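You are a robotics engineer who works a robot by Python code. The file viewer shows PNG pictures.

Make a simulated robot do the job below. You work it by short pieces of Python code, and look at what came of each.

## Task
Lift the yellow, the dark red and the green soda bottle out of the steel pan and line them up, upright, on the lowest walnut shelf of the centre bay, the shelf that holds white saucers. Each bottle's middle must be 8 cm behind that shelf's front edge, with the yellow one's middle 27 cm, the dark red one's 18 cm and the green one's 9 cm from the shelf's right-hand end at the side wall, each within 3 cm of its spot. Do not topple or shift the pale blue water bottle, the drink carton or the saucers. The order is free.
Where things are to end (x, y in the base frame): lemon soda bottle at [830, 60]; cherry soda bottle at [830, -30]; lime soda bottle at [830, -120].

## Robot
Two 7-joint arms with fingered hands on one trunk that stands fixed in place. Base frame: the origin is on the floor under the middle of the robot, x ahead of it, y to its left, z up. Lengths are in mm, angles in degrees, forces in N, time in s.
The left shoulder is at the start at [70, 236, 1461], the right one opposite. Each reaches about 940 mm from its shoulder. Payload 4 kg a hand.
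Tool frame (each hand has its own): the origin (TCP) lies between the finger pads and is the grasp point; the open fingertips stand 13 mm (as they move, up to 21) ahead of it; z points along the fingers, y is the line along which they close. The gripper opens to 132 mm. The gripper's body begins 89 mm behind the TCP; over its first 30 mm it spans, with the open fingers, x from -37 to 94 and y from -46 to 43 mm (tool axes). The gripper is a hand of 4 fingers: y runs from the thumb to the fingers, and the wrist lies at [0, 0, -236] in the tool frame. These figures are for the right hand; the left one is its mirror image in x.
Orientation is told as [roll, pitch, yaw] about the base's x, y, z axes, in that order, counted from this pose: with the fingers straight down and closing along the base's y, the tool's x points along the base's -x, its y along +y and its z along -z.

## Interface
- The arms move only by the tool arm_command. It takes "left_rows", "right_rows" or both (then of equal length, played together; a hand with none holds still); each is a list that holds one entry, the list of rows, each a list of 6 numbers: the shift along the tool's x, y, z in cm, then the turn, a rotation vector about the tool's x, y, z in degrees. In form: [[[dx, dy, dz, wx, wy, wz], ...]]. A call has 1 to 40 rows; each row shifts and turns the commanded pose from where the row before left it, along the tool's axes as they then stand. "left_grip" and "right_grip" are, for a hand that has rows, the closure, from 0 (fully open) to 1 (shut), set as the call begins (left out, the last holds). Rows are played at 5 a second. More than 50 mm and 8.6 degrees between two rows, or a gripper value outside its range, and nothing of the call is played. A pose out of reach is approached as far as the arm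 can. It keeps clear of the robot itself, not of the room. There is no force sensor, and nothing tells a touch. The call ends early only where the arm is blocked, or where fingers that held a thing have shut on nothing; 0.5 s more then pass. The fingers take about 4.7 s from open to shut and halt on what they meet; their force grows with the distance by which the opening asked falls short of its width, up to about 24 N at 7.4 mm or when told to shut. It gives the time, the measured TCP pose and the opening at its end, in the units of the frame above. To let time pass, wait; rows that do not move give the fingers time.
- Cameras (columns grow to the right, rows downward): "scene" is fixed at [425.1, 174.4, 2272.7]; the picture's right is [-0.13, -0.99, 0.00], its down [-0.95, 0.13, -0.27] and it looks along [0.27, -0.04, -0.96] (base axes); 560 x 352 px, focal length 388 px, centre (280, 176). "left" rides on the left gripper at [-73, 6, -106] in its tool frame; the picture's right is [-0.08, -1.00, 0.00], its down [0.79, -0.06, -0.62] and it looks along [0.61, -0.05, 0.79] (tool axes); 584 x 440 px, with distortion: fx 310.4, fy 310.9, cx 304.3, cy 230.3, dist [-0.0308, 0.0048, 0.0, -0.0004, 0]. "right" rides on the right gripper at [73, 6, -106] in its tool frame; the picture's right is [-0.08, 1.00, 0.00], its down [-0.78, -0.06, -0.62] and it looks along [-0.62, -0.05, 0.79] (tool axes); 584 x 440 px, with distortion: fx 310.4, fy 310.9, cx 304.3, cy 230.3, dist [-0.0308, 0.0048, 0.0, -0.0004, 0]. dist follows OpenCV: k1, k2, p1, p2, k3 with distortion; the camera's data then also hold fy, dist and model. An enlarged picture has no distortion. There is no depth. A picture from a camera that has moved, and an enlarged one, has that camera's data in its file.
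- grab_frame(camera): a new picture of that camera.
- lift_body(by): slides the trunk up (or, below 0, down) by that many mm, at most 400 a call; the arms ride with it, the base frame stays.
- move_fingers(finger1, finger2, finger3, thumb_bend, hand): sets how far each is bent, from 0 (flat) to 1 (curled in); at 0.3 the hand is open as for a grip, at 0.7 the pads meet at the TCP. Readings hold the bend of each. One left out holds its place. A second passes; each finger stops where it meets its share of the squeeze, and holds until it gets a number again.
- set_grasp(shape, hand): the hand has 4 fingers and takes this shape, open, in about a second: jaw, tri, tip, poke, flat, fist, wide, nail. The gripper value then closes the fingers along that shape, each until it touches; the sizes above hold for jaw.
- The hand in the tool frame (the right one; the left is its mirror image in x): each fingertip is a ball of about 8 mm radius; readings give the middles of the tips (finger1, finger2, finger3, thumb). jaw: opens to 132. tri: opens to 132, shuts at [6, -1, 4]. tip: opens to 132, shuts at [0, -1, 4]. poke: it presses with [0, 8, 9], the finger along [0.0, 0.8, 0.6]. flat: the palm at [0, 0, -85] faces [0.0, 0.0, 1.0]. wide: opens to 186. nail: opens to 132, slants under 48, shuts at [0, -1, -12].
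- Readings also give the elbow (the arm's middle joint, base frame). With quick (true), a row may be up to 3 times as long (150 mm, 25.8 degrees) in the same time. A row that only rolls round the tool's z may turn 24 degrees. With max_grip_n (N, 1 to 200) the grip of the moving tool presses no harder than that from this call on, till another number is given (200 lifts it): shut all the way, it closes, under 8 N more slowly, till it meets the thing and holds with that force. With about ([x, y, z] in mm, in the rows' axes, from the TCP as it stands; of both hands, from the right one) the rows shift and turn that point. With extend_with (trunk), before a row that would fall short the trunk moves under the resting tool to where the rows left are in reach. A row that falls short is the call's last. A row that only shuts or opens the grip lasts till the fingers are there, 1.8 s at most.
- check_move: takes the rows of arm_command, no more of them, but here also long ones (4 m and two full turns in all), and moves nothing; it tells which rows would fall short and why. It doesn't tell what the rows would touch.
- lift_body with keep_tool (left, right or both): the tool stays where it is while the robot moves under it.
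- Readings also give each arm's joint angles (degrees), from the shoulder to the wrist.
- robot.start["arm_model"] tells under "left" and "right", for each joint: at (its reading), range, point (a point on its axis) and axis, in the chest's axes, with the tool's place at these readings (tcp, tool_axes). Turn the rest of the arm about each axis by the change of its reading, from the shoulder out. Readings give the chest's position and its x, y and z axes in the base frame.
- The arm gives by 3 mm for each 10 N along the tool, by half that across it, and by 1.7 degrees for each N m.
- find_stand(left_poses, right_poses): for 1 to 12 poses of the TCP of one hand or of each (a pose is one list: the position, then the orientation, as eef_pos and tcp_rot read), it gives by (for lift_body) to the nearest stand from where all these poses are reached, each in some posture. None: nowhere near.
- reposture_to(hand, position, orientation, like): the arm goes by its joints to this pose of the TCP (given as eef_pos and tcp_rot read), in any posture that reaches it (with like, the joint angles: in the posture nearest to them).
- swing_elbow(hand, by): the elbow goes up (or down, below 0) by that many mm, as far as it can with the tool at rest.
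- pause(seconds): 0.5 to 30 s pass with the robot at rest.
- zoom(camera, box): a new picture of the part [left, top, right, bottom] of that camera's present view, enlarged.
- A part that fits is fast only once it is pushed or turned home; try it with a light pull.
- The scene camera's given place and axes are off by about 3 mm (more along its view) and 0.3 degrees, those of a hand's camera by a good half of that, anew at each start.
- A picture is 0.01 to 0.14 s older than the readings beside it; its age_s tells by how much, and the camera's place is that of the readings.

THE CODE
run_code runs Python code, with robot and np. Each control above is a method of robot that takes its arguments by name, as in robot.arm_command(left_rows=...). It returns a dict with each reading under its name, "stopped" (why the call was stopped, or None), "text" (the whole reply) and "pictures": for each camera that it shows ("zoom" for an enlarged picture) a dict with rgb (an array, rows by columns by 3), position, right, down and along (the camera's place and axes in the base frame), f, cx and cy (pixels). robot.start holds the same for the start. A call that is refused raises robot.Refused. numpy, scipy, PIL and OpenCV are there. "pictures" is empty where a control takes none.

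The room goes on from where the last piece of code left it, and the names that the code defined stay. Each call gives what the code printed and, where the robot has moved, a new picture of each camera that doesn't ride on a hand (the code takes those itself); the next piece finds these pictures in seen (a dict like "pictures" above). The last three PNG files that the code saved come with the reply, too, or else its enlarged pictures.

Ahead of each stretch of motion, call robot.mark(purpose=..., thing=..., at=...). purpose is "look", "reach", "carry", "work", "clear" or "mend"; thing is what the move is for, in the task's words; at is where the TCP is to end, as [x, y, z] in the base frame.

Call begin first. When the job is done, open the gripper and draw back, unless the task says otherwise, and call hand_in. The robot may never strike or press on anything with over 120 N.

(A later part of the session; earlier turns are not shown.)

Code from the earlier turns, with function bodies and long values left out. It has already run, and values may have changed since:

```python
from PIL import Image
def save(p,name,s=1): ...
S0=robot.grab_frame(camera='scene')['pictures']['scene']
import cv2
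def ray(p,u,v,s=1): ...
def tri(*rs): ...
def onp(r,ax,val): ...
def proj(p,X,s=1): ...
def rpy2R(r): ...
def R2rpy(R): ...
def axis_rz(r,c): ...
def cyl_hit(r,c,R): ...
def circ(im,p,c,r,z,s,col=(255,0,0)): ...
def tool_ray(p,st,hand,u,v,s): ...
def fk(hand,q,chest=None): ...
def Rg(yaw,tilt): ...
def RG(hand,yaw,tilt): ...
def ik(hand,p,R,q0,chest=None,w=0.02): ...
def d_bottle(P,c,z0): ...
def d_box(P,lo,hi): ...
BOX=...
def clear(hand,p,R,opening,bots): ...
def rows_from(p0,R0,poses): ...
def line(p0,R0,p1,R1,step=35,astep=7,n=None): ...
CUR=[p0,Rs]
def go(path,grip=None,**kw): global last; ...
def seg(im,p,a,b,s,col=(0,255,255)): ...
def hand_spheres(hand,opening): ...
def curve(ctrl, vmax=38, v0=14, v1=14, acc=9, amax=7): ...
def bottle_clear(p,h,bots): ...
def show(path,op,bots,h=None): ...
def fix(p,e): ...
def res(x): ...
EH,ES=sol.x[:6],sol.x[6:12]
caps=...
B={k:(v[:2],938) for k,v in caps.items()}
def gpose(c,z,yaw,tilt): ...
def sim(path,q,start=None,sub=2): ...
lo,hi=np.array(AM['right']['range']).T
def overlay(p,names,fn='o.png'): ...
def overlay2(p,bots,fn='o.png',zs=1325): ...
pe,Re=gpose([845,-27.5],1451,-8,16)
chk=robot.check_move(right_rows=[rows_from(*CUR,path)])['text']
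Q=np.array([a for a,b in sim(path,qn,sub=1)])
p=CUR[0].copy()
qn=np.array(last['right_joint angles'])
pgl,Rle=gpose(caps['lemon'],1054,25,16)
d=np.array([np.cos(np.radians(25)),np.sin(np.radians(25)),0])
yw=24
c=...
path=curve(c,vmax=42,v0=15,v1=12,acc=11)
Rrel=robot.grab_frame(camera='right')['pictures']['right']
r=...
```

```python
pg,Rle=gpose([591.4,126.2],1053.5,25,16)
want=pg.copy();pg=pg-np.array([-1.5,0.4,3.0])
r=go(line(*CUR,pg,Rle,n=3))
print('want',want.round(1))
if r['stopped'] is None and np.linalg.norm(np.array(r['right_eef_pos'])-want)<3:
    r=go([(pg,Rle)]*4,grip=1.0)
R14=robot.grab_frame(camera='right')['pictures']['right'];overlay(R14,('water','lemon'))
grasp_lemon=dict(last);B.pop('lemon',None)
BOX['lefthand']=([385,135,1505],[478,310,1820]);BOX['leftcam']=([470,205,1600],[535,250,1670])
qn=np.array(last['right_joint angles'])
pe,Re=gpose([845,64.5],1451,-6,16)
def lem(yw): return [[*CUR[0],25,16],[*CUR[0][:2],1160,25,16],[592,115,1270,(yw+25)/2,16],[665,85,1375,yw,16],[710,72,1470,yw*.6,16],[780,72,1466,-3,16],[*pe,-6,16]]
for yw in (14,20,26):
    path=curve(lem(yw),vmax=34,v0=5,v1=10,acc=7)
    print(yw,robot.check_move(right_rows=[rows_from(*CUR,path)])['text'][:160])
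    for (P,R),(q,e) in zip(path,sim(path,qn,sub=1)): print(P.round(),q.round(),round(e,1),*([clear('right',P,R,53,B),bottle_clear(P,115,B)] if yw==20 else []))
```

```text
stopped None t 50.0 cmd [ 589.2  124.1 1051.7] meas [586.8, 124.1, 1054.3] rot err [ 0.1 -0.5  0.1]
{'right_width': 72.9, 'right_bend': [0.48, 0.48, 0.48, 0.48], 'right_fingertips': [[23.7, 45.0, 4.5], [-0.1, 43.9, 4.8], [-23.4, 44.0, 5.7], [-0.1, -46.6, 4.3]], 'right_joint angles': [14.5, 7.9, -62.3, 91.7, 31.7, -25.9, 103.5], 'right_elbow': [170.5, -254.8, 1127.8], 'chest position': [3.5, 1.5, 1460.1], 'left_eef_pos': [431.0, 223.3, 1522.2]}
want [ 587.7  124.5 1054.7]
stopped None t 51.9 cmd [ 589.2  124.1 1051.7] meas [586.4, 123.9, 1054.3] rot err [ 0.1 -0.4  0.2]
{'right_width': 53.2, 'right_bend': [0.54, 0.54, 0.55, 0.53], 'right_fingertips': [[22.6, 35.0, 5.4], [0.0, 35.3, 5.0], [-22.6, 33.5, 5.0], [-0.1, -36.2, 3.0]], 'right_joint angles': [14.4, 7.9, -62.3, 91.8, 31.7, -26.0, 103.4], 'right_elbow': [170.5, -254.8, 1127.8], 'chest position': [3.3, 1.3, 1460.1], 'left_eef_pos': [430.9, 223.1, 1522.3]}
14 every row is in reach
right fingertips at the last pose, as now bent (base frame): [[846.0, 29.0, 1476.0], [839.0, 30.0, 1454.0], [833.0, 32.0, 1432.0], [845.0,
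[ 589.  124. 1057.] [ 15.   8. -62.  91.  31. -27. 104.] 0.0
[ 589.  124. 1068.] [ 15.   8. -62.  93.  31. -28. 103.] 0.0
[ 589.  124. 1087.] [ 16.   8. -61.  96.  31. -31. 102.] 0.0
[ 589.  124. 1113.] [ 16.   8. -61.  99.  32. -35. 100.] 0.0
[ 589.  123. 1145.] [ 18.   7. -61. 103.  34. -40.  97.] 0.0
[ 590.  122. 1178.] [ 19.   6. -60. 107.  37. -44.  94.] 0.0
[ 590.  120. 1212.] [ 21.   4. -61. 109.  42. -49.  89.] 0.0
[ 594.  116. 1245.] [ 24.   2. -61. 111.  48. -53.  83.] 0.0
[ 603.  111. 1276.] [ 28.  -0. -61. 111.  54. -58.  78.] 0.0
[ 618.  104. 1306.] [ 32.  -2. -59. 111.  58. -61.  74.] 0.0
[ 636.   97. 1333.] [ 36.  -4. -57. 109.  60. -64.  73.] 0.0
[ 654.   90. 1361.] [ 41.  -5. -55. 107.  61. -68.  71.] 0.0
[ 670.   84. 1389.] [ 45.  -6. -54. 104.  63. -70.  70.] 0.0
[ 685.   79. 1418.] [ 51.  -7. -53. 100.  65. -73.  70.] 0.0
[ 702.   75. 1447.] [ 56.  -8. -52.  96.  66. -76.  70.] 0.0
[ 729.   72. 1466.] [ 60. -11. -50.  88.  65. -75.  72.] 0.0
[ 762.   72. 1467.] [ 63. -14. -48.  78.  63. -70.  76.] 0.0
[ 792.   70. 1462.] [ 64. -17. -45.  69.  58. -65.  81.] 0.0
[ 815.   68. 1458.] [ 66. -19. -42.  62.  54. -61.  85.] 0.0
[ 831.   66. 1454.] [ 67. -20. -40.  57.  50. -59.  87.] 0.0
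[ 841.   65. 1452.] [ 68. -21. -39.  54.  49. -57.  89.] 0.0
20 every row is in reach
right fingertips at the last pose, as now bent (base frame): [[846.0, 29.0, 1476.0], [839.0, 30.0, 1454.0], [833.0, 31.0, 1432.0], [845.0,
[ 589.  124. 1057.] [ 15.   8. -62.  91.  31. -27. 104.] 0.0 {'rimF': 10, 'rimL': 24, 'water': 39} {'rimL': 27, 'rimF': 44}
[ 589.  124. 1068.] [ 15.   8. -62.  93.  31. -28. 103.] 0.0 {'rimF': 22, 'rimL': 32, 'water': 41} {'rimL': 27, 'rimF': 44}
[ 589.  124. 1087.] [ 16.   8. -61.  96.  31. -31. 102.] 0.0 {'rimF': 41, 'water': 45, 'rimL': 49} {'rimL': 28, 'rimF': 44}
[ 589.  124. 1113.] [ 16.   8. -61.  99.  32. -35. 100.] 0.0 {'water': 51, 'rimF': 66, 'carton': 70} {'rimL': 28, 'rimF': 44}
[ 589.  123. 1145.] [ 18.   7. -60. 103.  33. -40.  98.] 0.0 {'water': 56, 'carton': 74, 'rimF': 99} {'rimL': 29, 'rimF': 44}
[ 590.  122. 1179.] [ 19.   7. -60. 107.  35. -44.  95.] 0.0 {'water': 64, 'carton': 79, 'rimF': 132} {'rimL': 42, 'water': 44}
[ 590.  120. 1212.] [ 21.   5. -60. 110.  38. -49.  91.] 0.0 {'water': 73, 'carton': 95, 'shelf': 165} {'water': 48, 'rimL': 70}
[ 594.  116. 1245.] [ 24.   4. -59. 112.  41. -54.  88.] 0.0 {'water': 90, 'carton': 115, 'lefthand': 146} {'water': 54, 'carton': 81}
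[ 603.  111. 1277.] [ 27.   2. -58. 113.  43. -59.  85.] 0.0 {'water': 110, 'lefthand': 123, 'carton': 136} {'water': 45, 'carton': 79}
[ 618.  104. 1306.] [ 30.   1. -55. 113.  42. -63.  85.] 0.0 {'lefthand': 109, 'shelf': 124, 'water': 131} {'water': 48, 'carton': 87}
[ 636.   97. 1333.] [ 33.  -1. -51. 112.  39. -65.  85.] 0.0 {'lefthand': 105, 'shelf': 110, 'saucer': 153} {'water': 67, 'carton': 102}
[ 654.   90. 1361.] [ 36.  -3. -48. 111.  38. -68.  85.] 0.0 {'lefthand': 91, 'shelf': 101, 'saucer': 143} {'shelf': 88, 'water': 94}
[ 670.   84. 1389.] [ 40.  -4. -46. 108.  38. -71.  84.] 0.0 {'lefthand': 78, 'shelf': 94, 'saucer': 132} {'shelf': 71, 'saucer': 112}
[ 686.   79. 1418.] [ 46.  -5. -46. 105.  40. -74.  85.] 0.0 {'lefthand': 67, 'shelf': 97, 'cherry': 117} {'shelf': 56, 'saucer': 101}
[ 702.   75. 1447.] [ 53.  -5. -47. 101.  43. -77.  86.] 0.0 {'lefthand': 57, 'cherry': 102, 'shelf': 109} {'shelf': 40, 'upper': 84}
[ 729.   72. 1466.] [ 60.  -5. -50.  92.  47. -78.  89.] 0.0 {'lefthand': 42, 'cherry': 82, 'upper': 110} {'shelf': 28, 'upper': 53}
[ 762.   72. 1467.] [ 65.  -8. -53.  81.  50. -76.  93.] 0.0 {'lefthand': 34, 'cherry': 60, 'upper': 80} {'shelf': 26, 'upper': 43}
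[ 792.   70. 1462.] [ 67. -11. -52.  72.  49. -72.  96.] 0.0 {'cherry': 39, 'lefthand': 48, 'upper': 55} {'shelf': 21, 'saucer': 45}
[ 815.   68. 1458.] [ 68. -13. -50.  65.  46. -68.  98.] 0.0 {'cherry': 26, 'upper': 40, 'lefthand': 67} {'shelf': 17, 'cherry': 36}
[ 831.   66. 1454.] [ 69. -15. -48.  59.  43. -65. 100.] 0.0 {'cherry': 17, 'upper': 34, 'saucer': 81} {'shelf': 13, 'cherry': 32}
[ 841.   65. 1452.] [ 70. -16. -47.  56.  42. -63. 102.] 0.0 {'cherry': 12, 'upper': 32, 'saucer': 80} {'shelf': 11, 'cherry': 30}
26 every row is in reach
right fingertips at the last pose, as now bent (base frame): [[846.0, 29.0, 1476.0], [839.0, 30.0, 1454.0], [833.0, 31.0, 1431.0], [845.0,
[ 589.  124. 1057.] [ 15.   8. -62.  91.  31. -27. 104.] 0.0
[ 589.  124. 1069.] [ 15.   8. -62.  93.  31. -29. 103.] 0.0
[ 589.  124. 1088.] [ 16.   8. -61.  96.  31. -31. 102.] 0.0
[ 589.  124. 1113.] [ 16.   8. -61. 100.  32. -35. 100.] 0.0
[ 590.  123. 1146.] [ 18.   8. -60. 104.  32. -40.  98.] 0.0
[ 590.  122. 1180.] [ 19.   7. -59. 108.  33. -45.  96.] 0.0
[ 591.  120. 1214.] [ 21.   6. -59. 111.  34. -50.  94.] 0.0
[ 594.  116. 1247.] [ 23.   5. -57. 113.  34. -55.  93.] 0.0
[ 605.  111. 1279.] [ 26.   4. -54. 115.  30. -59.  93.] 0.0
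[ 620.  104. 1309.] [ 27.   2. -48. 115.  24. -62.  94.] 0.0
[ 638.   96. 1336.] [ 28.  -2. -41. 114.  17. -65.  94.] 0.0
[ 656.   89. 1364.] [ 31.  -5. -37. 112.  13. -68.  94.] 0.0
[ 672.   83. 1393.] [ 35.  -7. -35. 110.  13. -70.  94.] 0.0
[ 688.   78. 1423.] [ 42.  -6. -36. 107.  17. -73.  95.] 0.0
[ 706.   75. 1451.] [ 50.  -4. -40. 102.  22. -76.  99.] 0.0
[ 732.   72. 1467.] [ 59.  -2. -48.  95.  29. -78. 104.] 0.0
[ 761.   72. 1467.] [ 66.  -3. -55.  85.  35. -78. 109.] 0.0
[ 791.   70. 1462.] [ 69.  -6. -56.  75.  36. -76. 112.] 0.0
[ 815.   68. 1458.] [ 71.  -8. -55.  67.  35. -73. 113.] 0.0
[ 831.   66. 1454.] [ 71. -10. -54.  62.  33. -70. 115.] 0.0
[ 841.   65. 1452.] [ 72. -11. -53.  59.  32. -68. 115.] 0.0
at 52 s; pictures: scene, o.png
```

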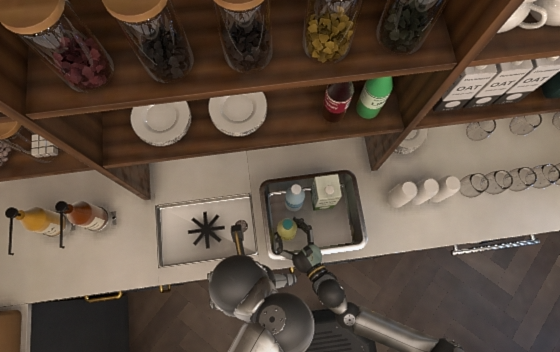

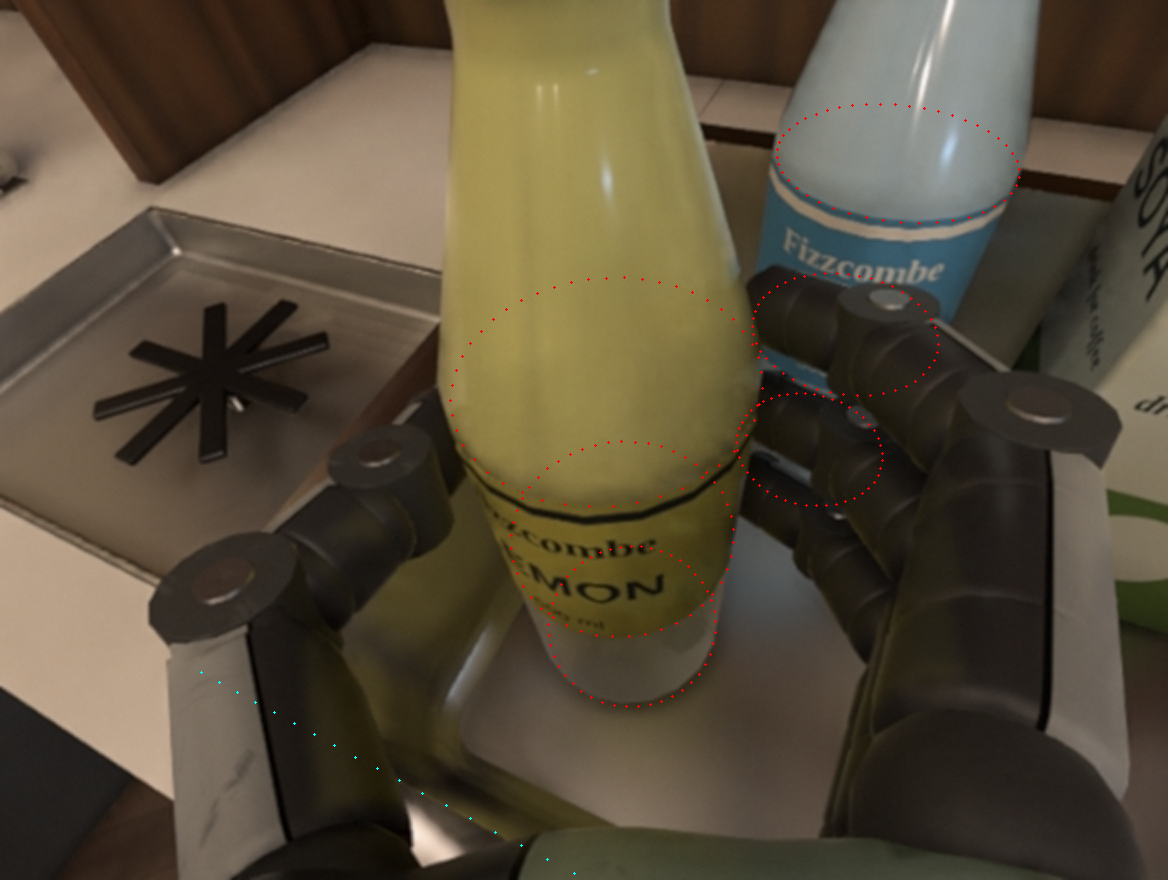

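```python
path=curve(lem(22),vmax=34,v0=5,v1=10,acc=7)
chk=robot.check_move(right_rows=[rows_from(*CUR,path)])['text'];print(chk[:80])
if chk.startswith('every row'):
    robot.mark(purpose='carry',thing='yellow soda bottle',at=[839,65,1441])
    r=go(path)
    R15=robot.grab_frame(camera='right')['pictures']['right'];overlay2(R15,[B['cherry']])
```

```text
every row is in reach
right fingertips at the last pose, as now bent (base frame
stopped None t 57.2 cmd [ 840.9   64.9 1452.2] meas [839.0, 64.6, 1455.5] rot err [0.1 0.1 0.2]
{'right_width': 52.9, 'right_bend': [0.54, 0.54, 0.55, 0.53], 'right_fingertips': [[22.6, 35.0, 5.4], [0.0, 35.3, 5.0], [-22.6, 33.5, 5.0], [-0.1, -36.2, 3.0]], 'right_joint angles': [70.3, -13.3, -49.4, 59.9, 41.4, -66.6, 103.6], 'right_elbow': [392.2, -132.6, 1368.7], 'chest position': [6.2, 1.0, 1460.2], 'left_eef_pos': [432.6, 223.7, 1524.0]}
at 57 s; pictures: scene, o.png
```

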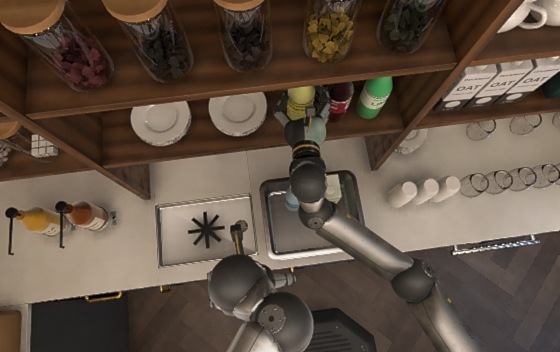

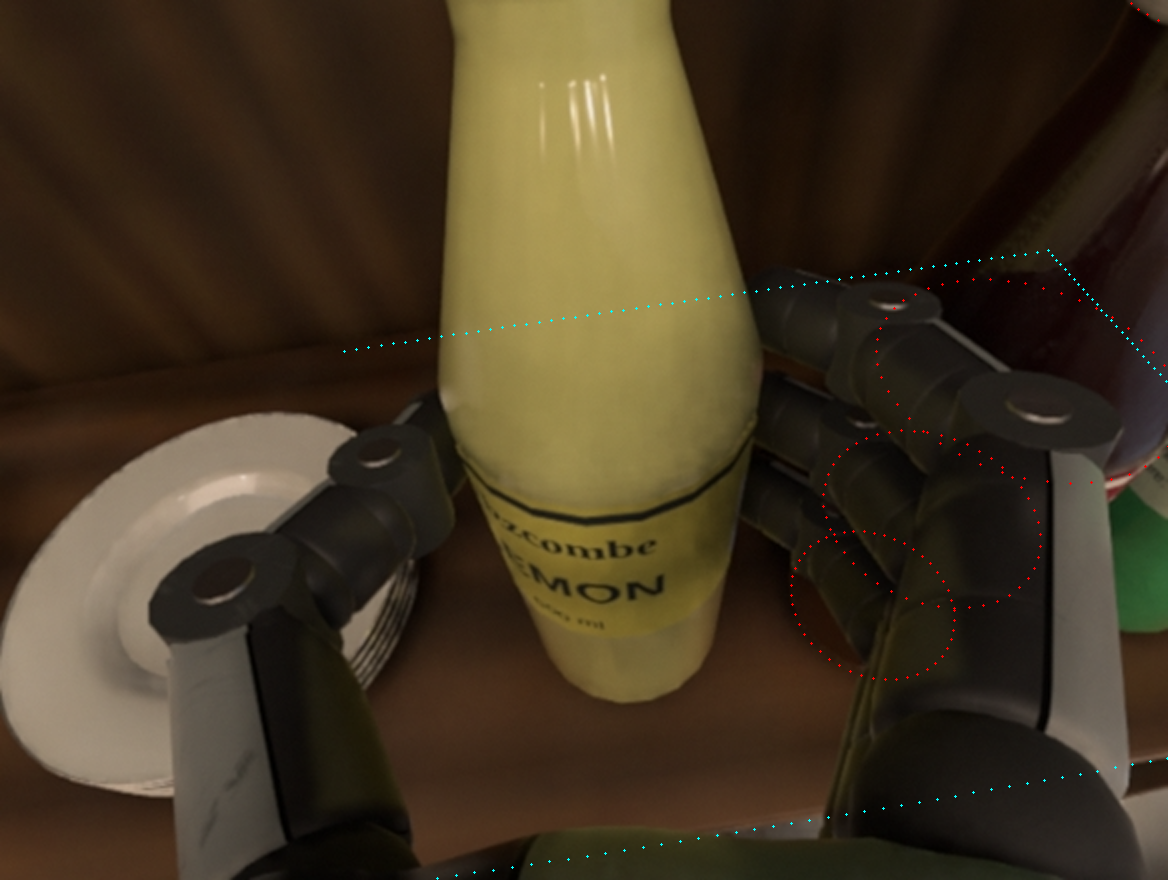

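```python
p=CUR[0].copy()
r=go([(p+[0,0,-z],CUR[1]) for z in (8,13.5,16.5)])
B['lemon']=(np.array([843,64.5]),1326)
path=curve([[*CUR[0],-6,16],[775,71.5,1440,-6,16],[725,60,1445,4,12],[670,0,1460,12,5]],vmax=38,v0=15,v1=14,acc=10)
print([list(clear('right',P,R,72,B).items())[:2] for P,R in path])
chk=robot.check_move(right_rows=[rows_from(*CUR,path)])['text'];print(chk[:80])
if r['right_eef_pos'][2]<1443 and chk.startswith('every row'):
    robot.mark(purpose='clear',thing='yellow soda bottle',at=[670,0,1460])
    r=go([tuple(CUR)],grip=0.45)
    if r['right_width']>68:
        r=go(path)
R16=robot.grab_frame(camera='right')['pictures']['right'];overlay2(R16,[B['lime'],B['cherry'],B['lemon']])
ZS3=robot.zoom(camera='scene',box=[195,50,425,195])['pictures']['zoom'];save(ZS3,'zs.png',2)
```

```text
stopped None t 58.2 cmd [ 840.9   64.9 1435.7] meas [838.0, 65.0, 1441.0] rot err [ 0.  -0.3  0.1]
{'right_width': 52.9, 'right_bend': [0.54, 0.54, 0.55, 0.53], 'right_fingertips': [[22.6, 35.0, 5.4], [0.0, 35.3, 5.0], [-22.6, 33.5, 5.0], [-0.1, -36.2, 3.0]], 'right_joint angles': [68.7, -13.1, -50.2, 60.3, 42.2, -65.4, 103.6], 'right_elbow': [388.1, -132.4, 1359.0], 'chest position': [4.5, 1.6, 1459.1], 'left_eef_pos': [432.6, 224.6, 1523.0]}
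[[('lemon', 5), ('cherry', 10)], [('lemon', 13), ('cherry', 19)], [('lefthand', 31), ('lemon', 35)], [('lefthand', 27), ('cherry', 62)], [('lefthand', 58), ('cherry', 79)], [('lefthand', 92), ('cherry', 97)], [('cherry', 111), ('lefthand', 116)], [('cherry', 119), ('lefthand', 130)]]
every row is in reach
right fingertips at the last pose, as now bent (base frame
stopped None t 59.6 cmd [ 840.9   64.9 1435.7] meas [837.5, 65.3, 1439.3] rot err [-0.1 -0.1  0.1]
{'right_width': 72.3, 'right_bend': [0.48, 0.48, 0.48, 0.49], 'right_fingertips': [[22.9, 45.0, 5.1], [-0.2, 43.7, 4.6], [-22.8, 44.3, 5.6], [0.0, -46.5, 3.2]], 'right_joint angles': [68.6, -13.1, -50.2, 60.2, 42.2, -65.4, 103.6], 'right_elbow': [388.7, -132.8, 1358.7], 'chest position': [4.2, 1.5, 1459.0], 'left_eef_pos': [432.8, 224.6, 1522.9]}
stopped None t 61.7 cmd [ 670.    0. 1460.] meas [667.4, -1.4, 1461.4] rot err [-0.3 -0.1  0. ]
{'right_width': 72.4, 'right_bend': [0.48, 0.48, 0.48, 0.49], 'right_fingertips': [[22.9, 45.0, 5.1], [-0.2, 43.7, 4.6], [-22.8, 44.3, 5.6], [0.0, -46.5, 3.2]], 'right_joint angles': [49.7, 12.2, -52.4, 118.3, 46.3, -71.9, 91.5], 'right_elbow': [345.7, -283.6, 1254.2], 'chest position': [3.5, 0.2, 1459.5], 'left_eef_pos': [431.6, 223.0, 1523.9]}
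at 62 s; pictures: scene, o.png, zs.png
```

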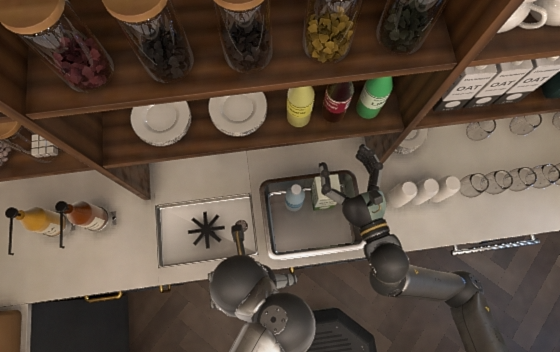

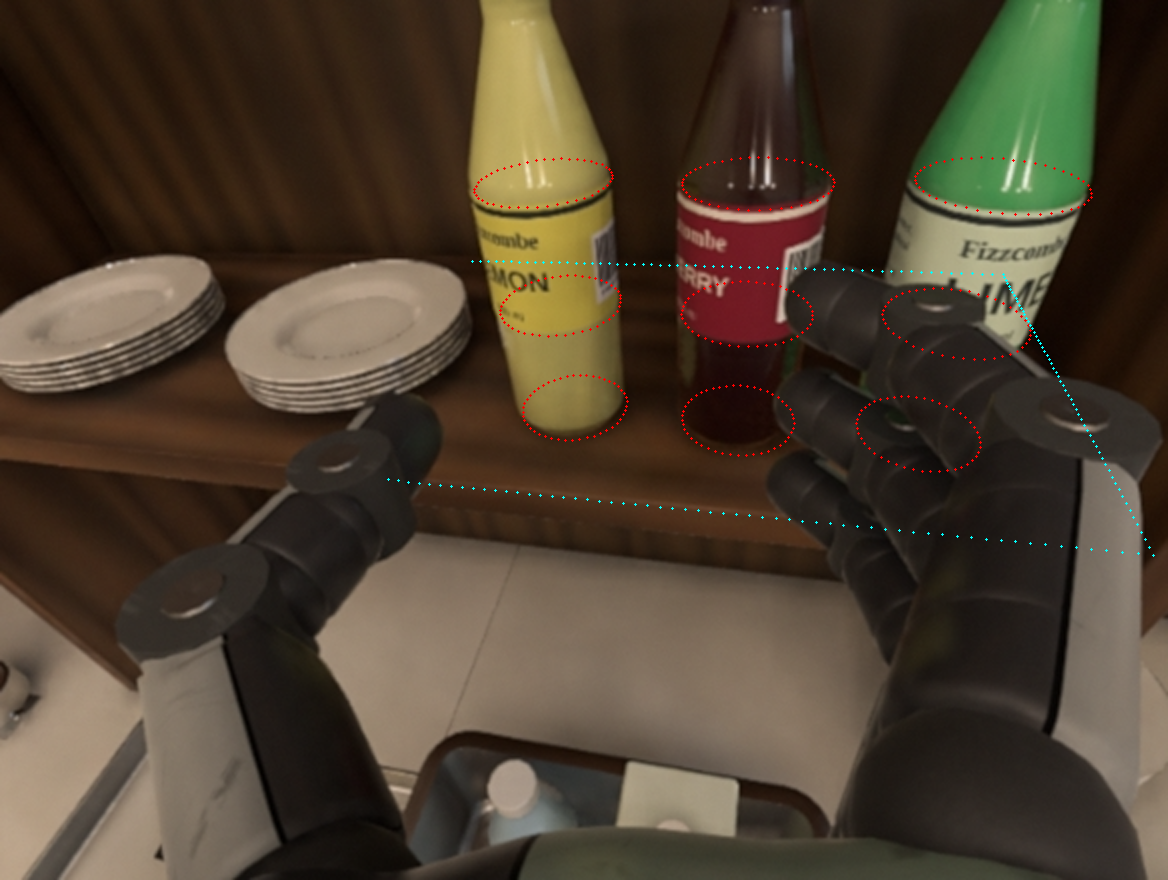

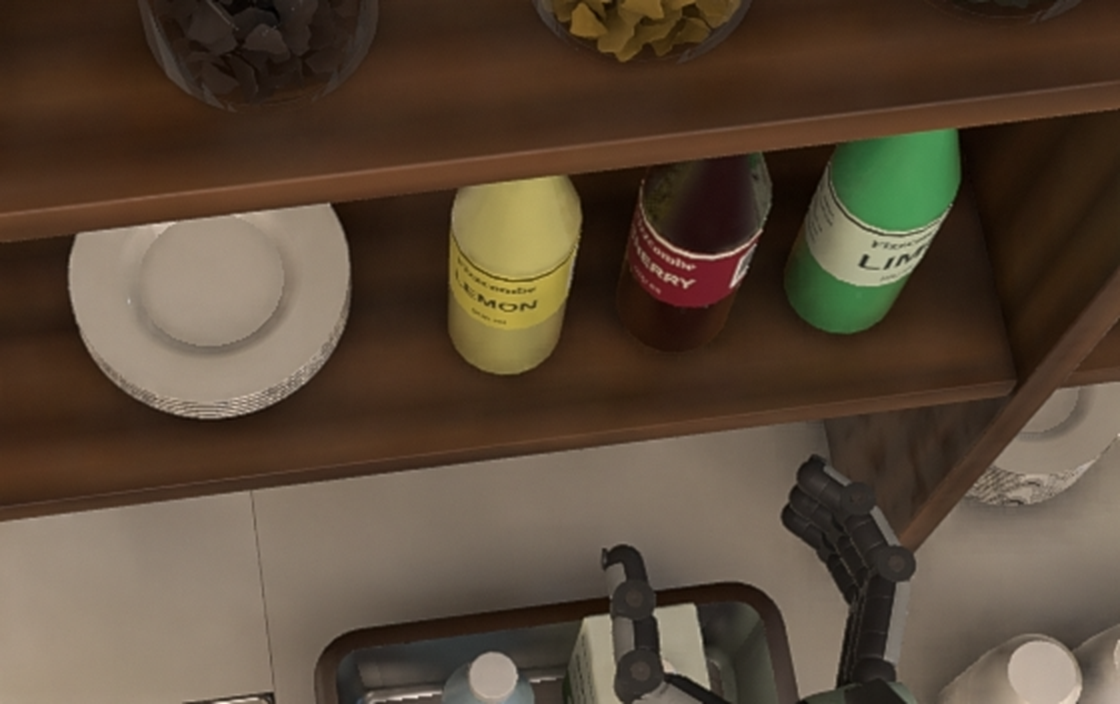

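```python
f=fix(ZS3,ES)
corner=onp(ray(f,1015,380,2),2,1325);print('corner',corner)
for n,uv in [('lemon',(507,375)),('cherry',(678,352)),('lime',(846,333))]:
    X=onp(ray(f,*uv,2),2,1327)+[30,0,0];print(n,X,'behind edge',round(X[0]-corner[0]),'from wall',round(X[1]-corner[1]))
S1=robot.grab_frame(camera='scene')['pictures']['scene']
df=np.abs(cv2.GaussianBlur(S1['rgb'],(3,3),0).astype(int)-cv2.GaussianBlur(S0['rgb'],(3,3),0).astype(int))
Image.fromarray(np.clip(df*4,0,255).astype('uint8')).resize((1120,704)).save('diff.png')
ZS4=robot.zoom(camera='scene',box=[255,165,375,260])['pictures']['zoom'];save(ZS4,'zs.png',2)
```

```text
corner [ 774.5 -204.2 1325. ]
lemon [ 842.5   68.1 1327. ] behind edge 68 from wall 272
cherry [ 843.6  -25.7 1327. ] behind edge 69 from wall 178
lime [ 842.7 -118.2 1327. ] behind edge 68 from wall 86
at 62 s; pictures: diff.png, zs.png
```

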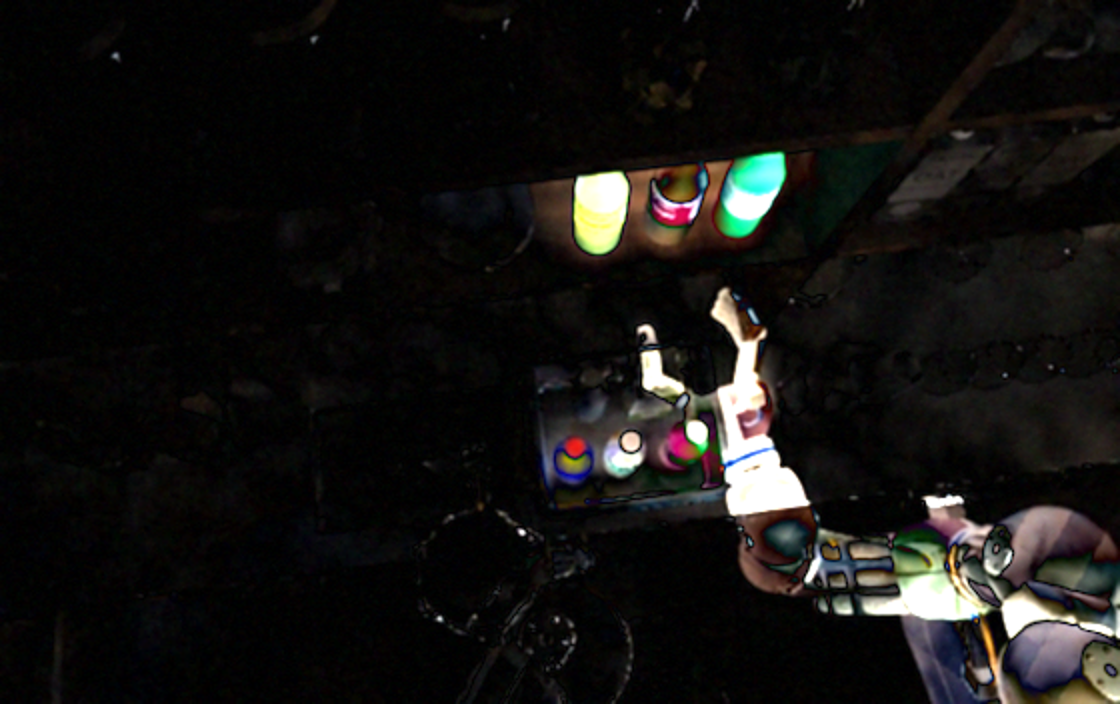

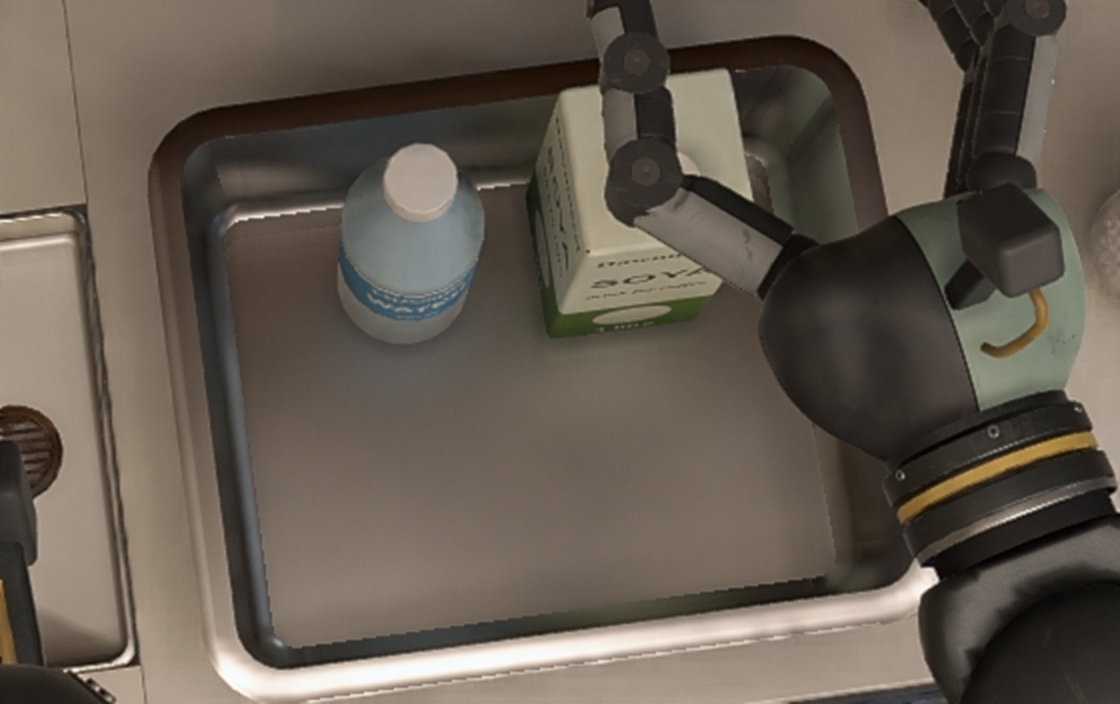

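Request:
hand_in()

```text
Handed in.
```

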